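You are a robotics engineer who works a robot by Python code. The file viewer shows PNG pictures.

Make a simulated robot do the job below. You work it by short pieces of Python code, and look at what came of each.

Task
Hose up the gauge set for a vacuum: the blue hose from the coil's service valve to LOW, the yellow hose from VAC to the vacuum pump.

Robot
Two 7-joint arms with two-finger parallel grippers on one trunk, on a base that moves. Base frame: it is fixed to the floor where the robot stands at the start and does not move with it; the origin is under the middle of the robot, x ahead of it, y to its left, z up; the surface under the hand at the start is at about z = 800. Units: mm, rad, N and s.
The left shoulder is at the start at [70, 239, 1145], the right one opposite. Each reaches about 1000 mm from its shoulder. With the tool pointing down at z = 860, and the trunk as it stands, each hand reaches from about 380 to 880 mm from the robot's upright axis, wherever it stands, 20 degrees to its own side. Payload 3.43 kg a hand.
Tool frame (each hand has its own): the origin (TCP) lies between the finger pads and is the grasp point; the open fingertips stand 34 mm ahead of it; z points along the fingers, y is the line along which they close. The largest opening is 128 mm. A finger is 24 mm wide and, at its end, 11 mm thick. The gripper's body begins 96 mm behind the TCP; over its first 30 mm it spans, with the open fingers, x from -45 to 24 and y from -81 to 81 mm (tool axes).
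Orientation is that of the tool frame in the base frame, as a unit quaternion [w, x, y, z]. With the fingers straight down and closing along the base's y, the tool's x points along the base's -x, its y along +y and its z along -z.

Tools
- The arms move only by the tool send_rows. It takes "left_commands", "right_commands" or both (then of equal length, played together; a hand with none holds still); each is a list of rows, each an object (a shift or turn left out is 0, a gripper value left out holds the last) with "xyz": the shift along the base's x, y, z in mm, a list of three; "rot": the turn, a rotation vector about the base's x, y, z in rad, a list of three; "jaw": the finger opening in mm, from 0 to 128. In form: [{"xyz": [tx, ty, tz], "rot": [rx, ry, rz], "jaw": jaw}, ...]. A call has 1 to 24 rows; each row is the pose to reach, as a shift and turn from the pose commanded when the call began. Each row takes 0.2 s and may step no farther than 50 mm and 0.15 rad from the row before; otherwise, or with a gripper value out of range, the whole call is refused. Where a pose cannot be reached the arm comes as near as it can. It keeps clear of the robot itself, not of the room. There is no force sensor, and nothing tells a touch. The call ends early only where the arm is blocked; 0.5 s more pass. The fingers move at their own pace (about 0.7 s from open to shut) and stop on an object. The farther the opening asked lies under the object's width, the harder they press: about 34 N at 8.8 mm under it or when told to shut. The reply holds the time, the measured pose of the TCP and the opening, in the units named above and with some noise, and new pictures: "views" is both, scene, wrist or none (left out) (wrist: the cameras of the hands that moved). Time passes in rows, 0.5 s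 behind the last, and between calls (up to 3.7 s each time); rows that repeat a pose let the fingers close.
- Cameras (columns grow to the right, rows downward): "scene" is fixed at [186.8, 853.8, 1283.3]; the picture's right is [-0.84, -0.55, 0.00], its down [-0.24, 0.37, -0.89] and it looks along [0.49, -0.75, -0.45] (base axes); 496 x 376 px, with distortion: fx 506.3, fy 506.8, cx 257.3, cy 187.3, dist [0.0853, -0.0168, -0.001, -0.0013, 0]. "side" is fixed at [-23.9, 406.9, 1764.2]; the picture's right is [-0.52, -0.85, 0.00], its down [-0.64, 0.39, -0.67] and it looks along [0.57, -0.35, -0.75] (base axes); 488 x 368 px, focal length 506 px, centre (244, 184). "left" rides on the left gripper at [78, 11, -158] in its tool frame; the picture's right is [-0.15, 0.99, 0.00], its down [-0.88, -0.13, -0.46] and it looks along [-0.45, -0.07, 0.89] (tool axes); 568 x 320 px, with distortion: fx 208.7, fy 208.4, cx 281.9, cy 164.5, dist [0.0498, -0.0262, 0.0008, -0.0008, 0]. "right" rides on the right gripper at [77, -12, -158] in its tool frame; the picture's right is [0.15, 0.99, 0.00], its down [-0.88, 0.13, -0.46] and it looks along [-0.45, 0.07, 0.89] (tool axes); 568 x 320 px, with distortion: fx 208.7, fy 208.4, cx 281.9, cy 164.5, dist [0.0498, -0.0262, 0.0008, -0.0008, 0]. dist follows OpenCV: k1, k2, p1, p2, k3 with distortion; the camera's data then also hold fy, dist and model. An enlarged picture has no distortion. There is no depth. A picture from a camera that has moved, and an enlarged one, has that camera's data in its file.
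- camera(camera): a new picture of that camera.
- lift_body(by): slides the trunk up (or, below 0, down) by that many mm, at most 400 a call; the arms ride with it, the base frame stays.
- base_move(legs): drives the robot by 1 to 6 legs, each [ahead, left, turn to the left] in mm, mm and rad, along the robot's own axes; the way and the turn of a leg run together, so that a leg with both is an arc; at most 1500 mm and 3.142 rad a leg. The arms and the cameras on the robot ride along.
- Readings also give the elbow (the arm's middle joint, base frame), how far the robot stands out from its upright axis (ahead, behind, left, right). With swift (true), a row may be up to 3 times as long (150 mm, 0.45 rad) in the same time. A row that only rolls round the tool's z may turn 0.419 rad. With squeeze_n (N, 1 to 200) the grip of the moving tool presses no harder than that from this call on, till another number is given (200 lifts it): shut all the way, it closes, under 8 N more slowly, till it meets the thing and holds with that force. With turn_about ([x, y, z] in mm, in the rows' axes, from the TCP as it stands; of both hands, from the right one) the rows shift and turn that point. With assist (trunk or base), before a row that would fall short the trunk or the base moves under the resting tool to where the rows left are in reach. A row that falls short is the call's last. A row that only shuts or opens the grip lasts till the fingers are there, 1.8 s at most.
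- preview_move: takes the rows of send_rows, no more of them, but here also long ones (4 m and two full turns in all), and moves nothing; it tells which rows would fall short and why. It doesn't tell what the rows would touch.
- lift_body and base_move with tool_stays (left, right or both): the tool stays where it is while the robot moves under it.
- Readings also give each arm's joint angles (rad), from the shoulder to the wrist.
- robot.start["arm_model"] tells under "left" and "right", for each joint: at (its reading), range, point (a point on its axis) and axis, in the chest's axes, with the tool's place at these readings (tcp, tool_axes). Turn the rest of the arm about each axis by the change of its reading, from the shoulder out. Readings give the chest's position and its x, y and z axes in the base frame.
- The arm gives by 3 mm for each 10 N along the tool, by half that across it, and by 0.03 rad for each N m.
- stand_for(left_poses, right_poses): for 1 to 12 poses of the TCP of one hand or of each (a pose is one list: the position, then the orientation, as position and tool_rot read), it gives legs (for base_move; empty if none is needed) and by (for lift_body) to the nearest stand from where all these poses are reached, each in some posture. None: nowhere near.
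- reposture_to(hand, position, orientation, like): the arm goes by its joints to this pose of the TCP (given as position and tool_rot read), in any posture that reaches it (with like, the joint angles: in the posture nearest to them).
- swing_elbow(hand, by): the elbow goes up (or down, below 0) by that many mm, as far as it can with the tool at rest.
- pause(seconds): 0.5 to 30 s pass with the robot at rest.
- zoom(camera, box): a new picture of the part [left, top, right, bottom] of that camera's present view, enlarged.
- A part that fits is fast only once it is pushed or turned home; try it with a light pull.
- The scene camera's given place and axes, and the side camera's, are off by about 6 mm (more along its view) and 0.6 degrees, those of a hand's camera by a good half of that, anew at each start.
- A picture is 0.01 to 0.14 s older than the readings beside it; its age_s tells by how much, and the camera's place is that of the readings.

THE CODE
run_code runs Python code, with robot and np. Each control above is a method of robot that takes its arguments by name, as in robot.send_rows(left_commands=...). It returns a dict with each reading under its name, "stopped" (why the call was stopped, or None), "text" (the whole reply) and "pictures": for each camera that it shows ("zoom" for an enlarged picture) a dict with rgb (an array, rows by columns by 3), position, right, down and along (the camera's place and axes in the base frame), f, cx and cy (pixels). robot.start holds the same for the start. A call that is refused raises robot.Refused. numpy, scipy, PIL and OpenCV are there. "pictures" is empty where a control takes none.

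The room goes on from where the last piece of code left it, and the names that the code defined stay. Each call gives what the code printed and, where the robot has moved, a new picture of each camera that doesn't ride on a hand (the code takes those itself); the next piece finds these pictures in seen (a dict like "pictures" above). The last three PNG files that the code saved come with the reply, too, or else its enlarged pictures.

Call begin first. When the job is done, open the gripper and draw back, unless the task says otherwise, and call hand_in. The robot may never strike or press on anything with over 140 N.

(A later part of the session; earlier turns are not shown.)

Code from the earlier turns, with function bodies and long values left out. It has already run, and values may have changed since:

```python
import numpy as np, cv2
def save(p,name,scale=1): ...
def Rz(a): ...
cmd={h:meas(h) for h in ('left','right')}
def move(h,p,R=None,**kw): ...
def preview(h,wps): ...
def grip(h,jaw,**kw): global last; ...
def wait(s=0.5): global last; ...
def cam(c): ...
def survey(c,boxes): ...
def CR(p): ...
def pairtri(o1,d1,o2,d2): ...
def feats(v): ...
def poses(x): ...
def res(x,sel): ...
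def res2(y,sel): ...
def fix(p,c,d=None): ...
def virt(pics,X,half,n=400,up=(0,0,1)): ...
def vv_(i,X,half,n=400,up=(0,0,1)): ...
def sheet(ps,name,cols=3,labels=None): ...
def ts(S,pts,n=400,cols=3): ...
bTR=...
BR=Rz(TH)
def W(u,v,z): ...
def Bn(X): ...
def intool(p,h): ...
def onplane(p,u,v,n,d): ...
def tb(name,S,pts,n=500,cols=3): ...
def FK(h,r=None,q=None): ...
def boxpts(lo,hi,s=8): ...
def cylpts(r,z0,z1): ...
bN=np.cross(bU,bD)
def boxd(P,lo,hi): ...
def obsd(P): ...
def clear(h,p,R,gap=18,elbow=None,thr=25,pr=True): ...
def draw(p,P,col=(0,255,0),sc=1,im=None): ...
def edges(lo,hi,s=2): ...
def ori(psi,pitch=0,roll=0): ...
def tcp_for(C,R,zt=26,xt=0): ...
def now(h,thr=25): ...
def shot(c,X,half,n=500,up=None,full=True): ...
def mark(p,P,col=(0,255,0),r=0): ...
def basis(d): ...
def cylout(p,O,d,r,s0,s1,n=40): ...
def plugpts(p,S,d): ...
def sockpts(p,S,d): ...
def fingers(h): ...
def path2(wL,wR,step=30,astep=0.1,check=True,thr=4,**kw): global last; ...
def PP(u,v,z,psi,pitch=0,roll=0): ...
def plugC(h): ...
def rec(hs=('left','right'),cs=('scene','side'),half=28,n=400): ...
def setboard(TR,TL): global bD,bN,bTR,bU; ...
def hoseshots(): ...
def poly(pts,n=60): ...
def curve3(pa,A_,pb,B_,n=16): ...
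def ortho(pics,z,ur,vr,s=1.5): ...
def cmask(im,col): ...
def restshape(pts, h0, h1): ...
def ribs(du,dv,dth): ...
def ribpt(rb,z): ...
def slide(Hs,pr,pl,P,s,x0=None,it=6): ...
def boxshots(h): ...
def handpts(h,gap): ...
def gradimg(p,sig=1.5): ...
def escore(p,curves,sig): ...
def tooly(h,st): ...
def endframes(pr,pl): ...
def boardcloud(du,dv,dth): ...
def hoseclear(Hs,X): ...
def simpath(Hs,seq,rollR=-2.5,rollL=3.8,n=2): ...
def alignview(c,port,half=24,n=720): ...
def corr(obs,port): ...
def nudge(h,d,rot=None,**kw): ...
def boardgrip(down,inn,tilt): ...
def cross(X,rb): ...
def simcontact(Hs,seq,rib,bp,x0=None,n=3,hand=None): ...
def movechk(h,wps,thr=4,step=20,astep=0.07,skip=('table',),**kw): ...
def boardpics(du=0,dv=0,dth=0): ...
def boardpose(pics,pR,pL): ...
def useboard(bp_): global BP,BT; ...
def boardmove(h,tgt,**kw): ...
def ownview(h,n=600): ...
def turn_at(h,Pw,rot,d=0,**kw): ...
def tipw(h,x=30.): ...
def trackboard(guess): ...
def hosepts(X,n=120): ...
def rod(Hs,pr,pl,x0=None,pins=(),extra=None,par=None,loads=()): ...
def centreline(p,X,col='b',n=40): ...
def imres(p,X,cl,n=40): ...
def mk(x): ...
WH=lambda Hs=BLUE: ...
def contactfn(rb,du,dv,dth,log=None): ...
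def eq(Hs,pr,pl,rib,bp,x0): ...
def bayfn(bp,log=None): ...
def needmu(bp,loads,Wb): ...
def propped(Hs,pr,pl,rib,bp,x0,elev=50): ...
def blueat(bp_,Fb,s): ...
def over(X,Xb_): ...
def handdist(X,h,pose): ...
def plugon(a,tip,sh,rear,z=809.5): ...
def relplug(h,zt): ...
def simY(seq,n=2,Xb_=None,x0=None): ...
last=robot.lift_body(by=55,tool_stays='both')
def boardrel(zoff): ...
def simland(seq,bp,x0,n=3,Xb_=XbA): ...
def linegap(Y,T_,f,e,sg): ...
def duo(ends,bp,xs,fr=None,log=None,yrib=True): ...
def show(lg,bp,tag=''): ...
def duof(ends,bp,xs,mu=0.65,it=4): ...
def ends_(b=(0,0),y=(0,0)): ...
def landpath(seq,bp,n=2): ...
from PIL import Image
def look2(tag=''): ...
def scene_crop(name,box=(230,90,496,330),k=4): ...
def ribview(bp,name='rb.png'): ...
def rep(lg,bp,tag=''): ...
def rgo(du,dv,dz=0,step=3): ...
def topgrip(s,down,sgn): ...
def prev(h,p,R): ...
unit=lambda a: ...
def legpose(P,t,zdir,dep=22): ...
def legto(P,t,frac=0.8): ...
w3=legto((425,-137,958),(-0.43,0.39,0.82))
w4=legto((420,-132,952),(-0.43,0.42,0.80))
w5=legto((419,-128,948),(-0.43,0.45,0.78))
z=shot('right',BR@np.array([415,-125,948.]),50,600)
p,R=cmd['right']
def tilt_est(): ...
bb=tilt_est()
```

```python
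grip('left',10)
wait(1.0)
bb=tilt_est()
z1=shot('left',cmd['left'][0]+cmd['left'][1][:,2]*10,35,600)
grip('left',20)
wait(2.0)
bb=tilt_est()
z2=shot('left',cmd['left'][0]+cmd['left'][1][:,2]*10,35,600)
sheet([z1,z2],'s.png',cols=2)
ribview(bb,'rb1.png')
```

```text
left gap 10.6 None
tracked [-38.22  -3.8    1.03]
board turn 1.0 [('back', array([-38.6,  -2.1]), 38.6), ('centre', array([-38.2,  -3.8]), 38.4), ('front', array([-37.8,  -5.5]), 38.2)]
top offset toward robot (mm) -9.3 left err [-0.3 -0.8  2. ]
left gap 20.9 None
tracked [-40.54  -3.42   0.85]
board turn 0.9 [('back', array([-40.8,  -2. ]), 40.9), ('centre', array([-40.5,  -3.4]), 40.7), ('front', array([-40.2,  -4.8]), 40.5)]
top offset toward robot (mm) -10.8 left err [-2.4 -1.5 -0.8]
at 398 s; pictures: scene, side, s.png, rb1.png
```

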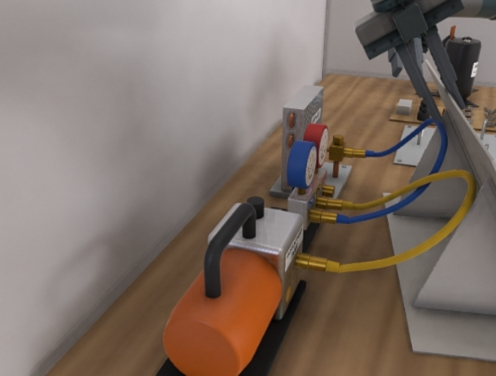

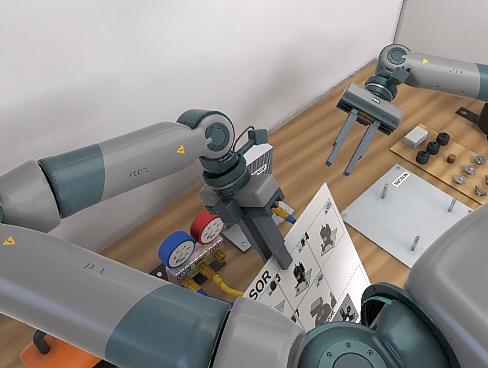

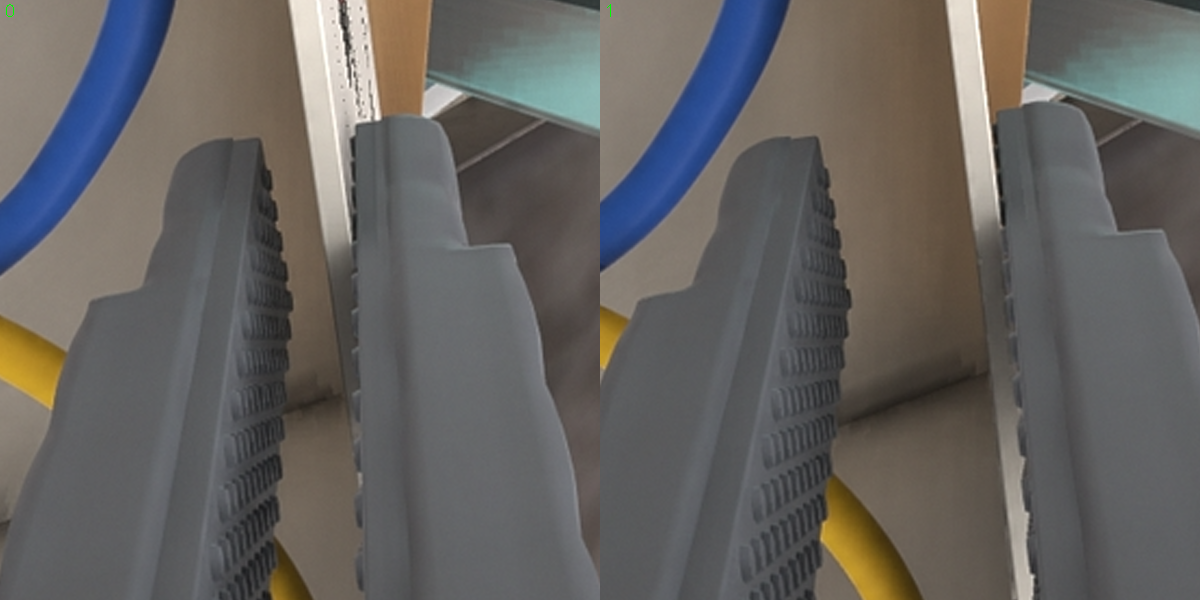

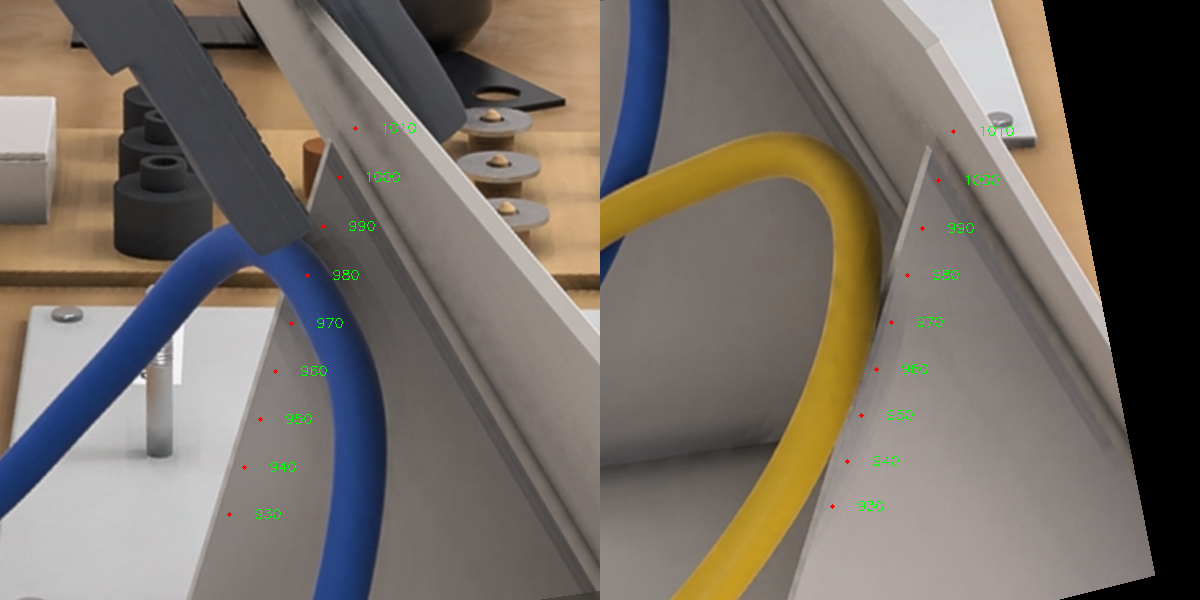

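```python
grip('left',27)
wait(1.0)
bb=tilt_est()
z1=shot('left',cmd['left'][0]+cmd['left'][1][:,2]*10,35,600)
wait(4.0)
bb=tilt_est()
z2=shot('left',cmd['left'][0]+cmd['left'][1][:,2]*10,35,600)
sheet([z1,z2],'s.png',cols=2)
ribview(bb,'rb1.png')
```

```text
left gap 27.0 None
tracked [-40.7   -3.41   0.82]
board turn 0.8 [('back', array([-41. ,  -2.1]), 41.0), ('centre', array([-40.7,  -3.4]), 40.8), ('front', array([-40.4,  -4.7]), 40.7)]
top offset toward robot (mm) -11.7 left err [-0.9 -1.2  0.2]
tracked [-40.71  -3.42   0.81]
board turn 0.8 [('back', array([-41. ,  -2.1]), 41.0), ('centre', array([-40.7,  -3.4]), 40.9), ('front', array([-40.4,  -4.7]), 40.7)]
top offset toward robot (mm) -11.8 left err [-0.9 -1.2  0.1]
at 403 s; pictures: scene, side, s.png, rb1.png
```

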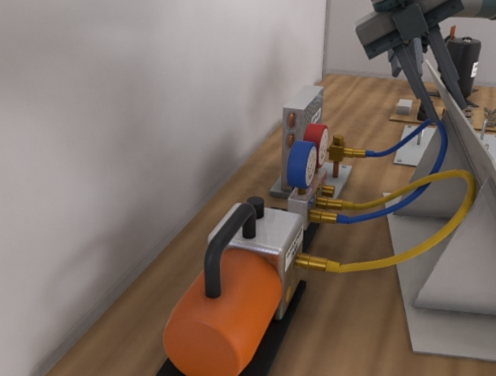

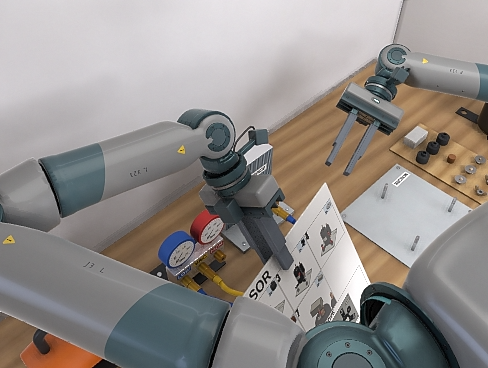

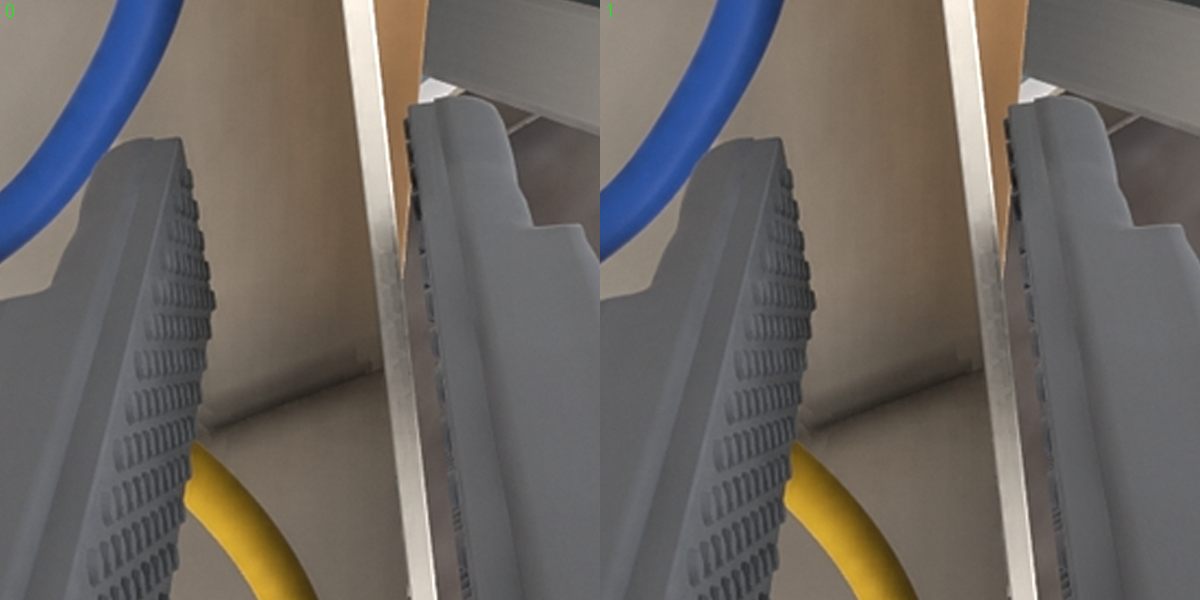

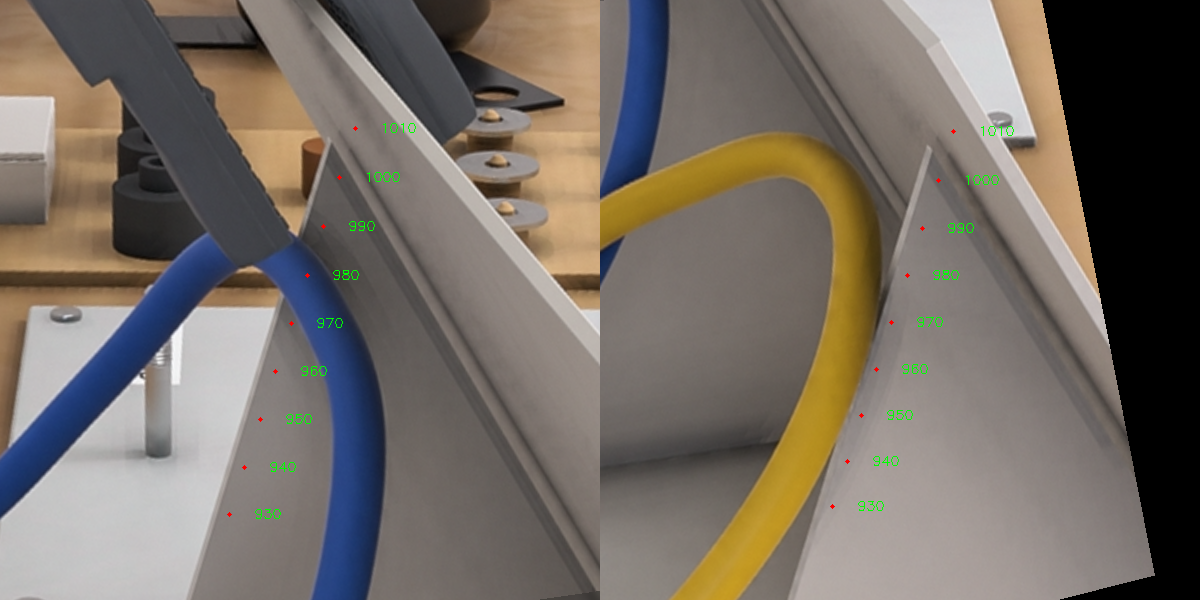

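```python
p,R=cmd['left']
p1_=p+bN*7
move('left',p1_,R,step=2)
z1=shot('left',cmd['left'][0]+cmd['left'][1][:,2]*10,35,600); save(z1,'z.png')
r=movechk('left',[(p1_-R[:,2]*60,R)],thr=3,step=10)
r=movechk('left',[(p1_-R[:,2]*110+np.array([0,0,20.]),R)],thr=3,step=20)
now('left')
bb=trackboard(bb)
```

```text
left at [ 355.2  113.3 1063.2] err [-0.2  -1.59  0.54] [0. 0. 0.] gap 27.0 q [ 1.69  0.73 -1.73  2.26 -1.05  1.25  0.32]
left min clearance (4.4, 'fing', 'board')
left at [ 381.6  128.7 1114.7] err [-0.84 -0.27  0.37] [0. 0. 0.] gap 27.0 q [ 1.76  0.76 -1.68  2.18 -0.93  1.36  0.25]
left min clearance (42.3, 'fing', 'board')
left at [ 404.8  139.8 1177.2] err [-0.18 -0.9  -0.2 ] [0. 0. 0.] gap 27.0 q [ 1.85  0.76 -1.62  2.08 -0.81  1.48  0.21]
left bench [ 425.9    44.86 1177.2 ] elbow [ 494.34  412.6  1366.2 ] upper (173, 'board')
left [(91.8, 'fing', 'board')]
tracked [-40.76  -3.41   0.8 ]
at 407 s; pictures: scene, side, z.png
```

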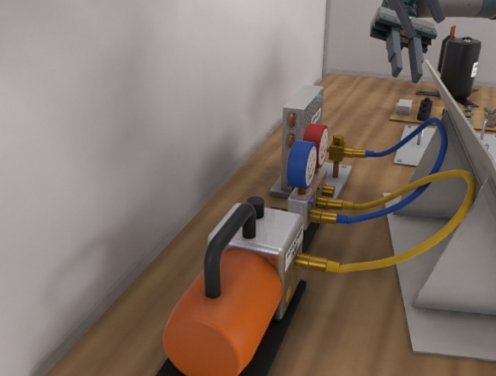

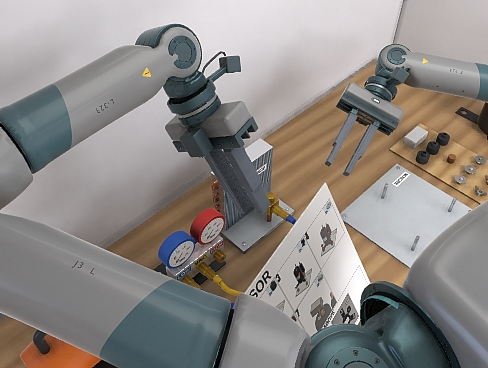

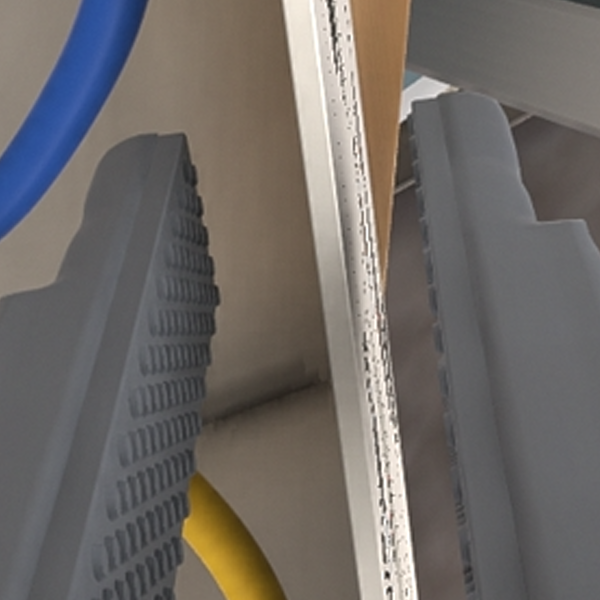

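```python
p,R=cmd['right']
movechk('right',[(p+W(-5,-40,130),R)],thr=15,step=25)
p,R=cmd['left']
pL_,RL_=PP(480,300,1230,0,0,0)
movechk('left',[(p+W(15,60,60),R),(pL_,RL_)],thr=15,step=25,astep=0.1)
grip('left',80); grip('right',80)
now('left'); now('right')
b_a=trackboard(bb)
robot.pause(seconds=30)
b_b=trackboard(bb)
L=[alignview('scene',k,half=45,n=500) for k in ('SVC','LOW','VAC','PUMP')]
sheet(L,'plugs.png',cols=2,labels=['SVC','LOW','VAC','PUMP'])
s0_=robot.start['pictures']
n1=robot.camera(camera='scene')['pictures']['scene']['rgb']; n2=robot.camera(camera='side')['pictures']['side']['rgb']
up=lambda a:np.array(Image.fromarray(a).resize((int(a.shape[1]*1.5),int(a.shape[0]*1.5)),Image.LANCZOS))
Image.fromarray(np.hstack([up(s0_['scene']['rgb']),up(n1)])).save('cmp_scene.png')
Image.fromarray(np.hstack([up(s0_['side']['rgb']),up(n2)])).save('cmp_side.png')
```

```text
right min clearance (97.6, 'fing', 'board')
right at [ 498.6 -196.3 1156.2] err [-2.78 -0.88  1.46] [-0.01  0.   -0.  ] gap 30.4 q [ 1.14  0.98 -1.02  1.76 -0.64  1.44 -1.59]
left min clearance (108.6, 'fing', 'board')
left at [ 400.1  399.6 1257.5] err [ 0.17 -0.97 -0.5 ] [-0.  0.  0.] gap 27.0 q [ 2.3   1.28 -1.73  2.16 -1.08  1.89  1.18]
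left gap 80.5 None
right gap 80.1 None
left bench [ 480.59  299.59 1258.3 ] elbow [ 333.24  580.38 1372.4 ] upper (199, 'board')
left [(177.8, 'cam', 'wall')]
right bench [ 441.27 -301.44 1156.2 ] elbow [ 178.87 -633.08 1178.8 ] upper (134, 'comp')
right [(148.1, 'fore', 'comp')]
tracked [-40.71  -3.46   0.83]
tracked [-40.72  -3.43   0.82]
at 446 s; pictures: scene, side, plugs.png, cmp_scene.png, cmp_side.png
```

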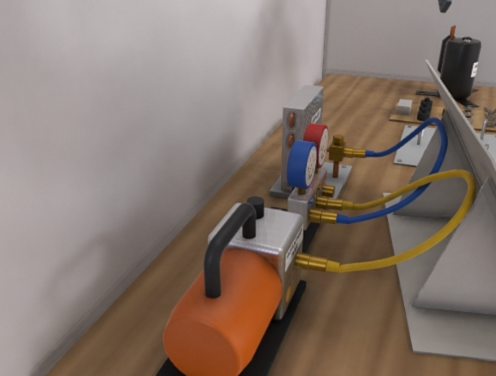

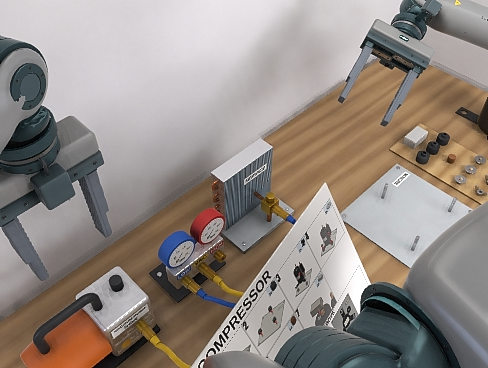

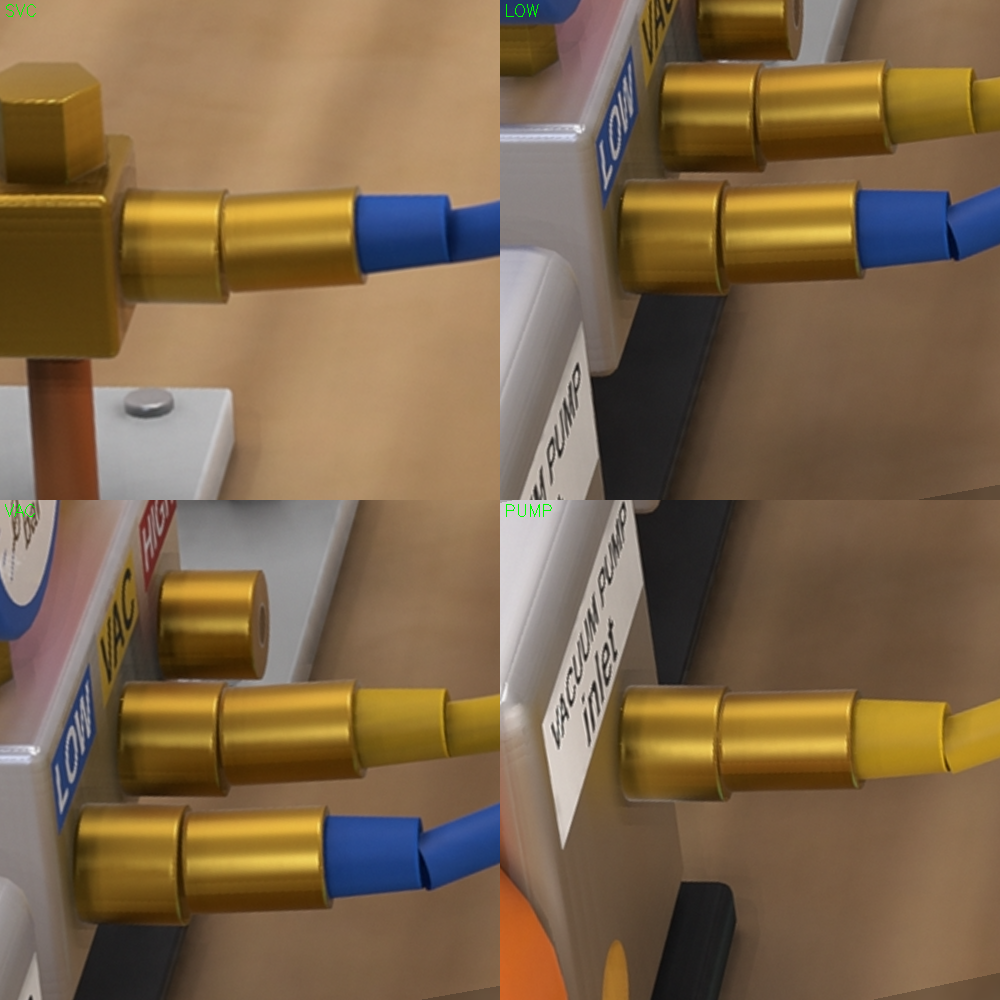

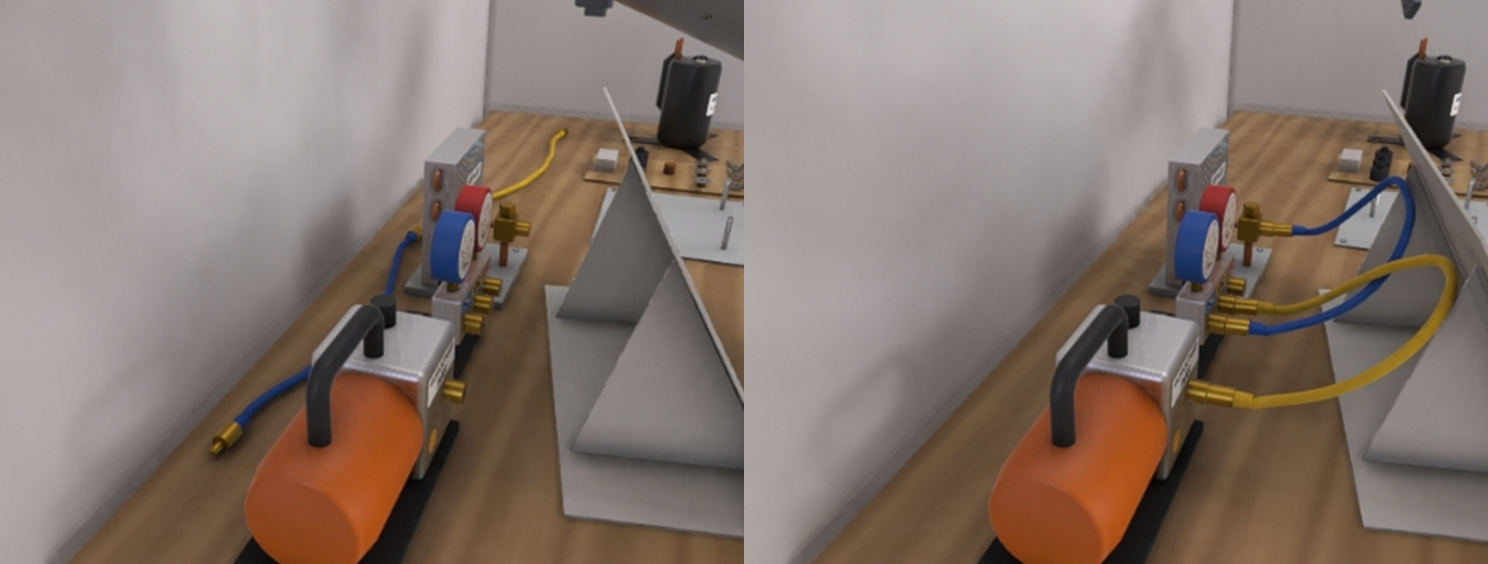

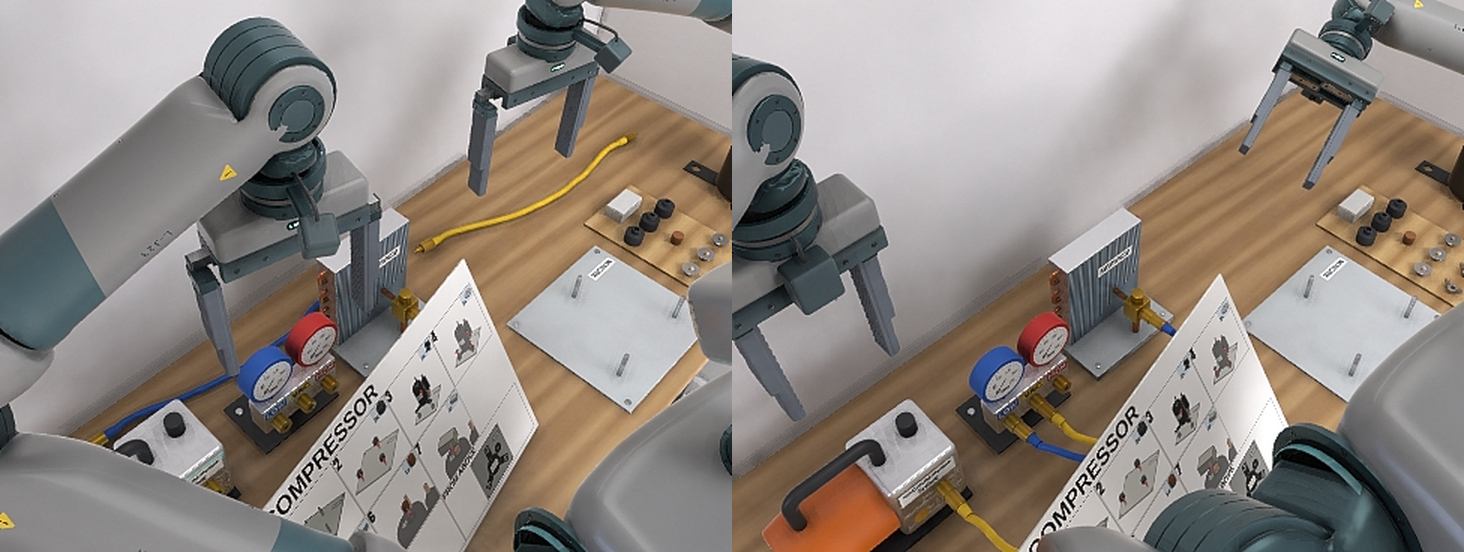

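```python
def hit(pic,uv,z,dist=None):
    x=(uv[0]-pic['cx'])/pic['f']; y=(uv[1]-pic['cy'])/pic['f']
    if dist is not None:
        x,y=cv2.undistortPoints(np.array([[[x,y]]],float),np.eye(3),np.array(dist))[0,0]
    d=np.array(pic['along'])+x*np.array(pic['right'])+y*np.array(pic['down']); o=np.array(pic['position'])
    return o+d*(z-o[2])/d[2]
ds=[0.0853,-0.0168,-0.001,-0.0013,0]
for nm,c_,a,b,z in [('rear right foot','scene',(545,286),(575,290),805),('rear left foot','scene',(564,515),(620,526),805),('top right','side',(464,259),(489,274),1067)]:
    A_=hit(s0_[c_],np.array(a)/1.5,z,ds if c_=='scene' else None); B_=hit(s0_[c_],np.array(b)/1.5,z,ds if c_=='scene' else None)
    print(nm,np.round(Bn(B_-A_),1),round(float(np.linalg.norm(B_-A_)),1))
robot.pause(seconds=30)
print(trackboard(bb))
```

```text
rear right foot [-40.3  -1.9   0. ] 40.4
rear left foot [-45.9  -4.    0. ] 46.1
top right [-38.3  -2.7   0. ] 38.4
tracked [-40.73  -3.43   0.81]
(np.float64(-40.73248335138681), np.float64(-3.428990421868359), np.float64(0.8090007178081295))
at 476 s; pictures: scene, side, 1231_zoom.png, 1232_zoom.png
```

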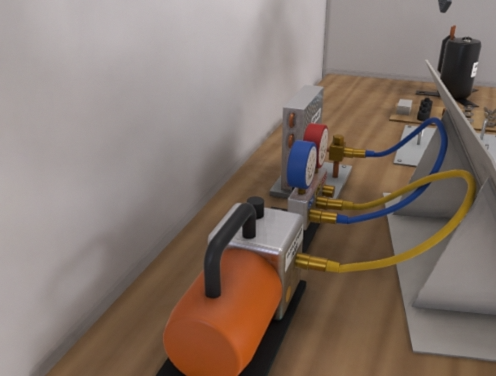

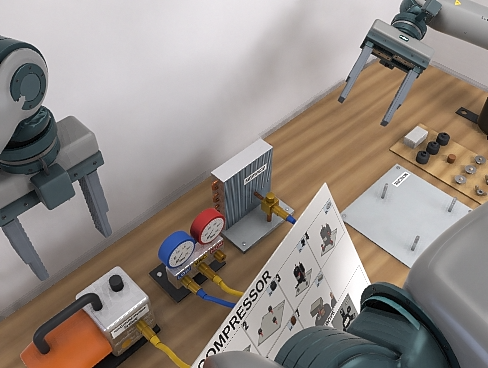

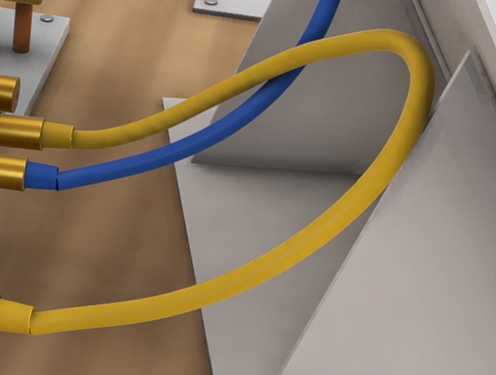

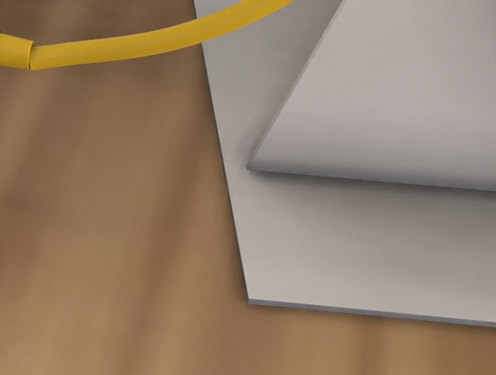

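Request:
hand_in()

```text
Handed in.
```

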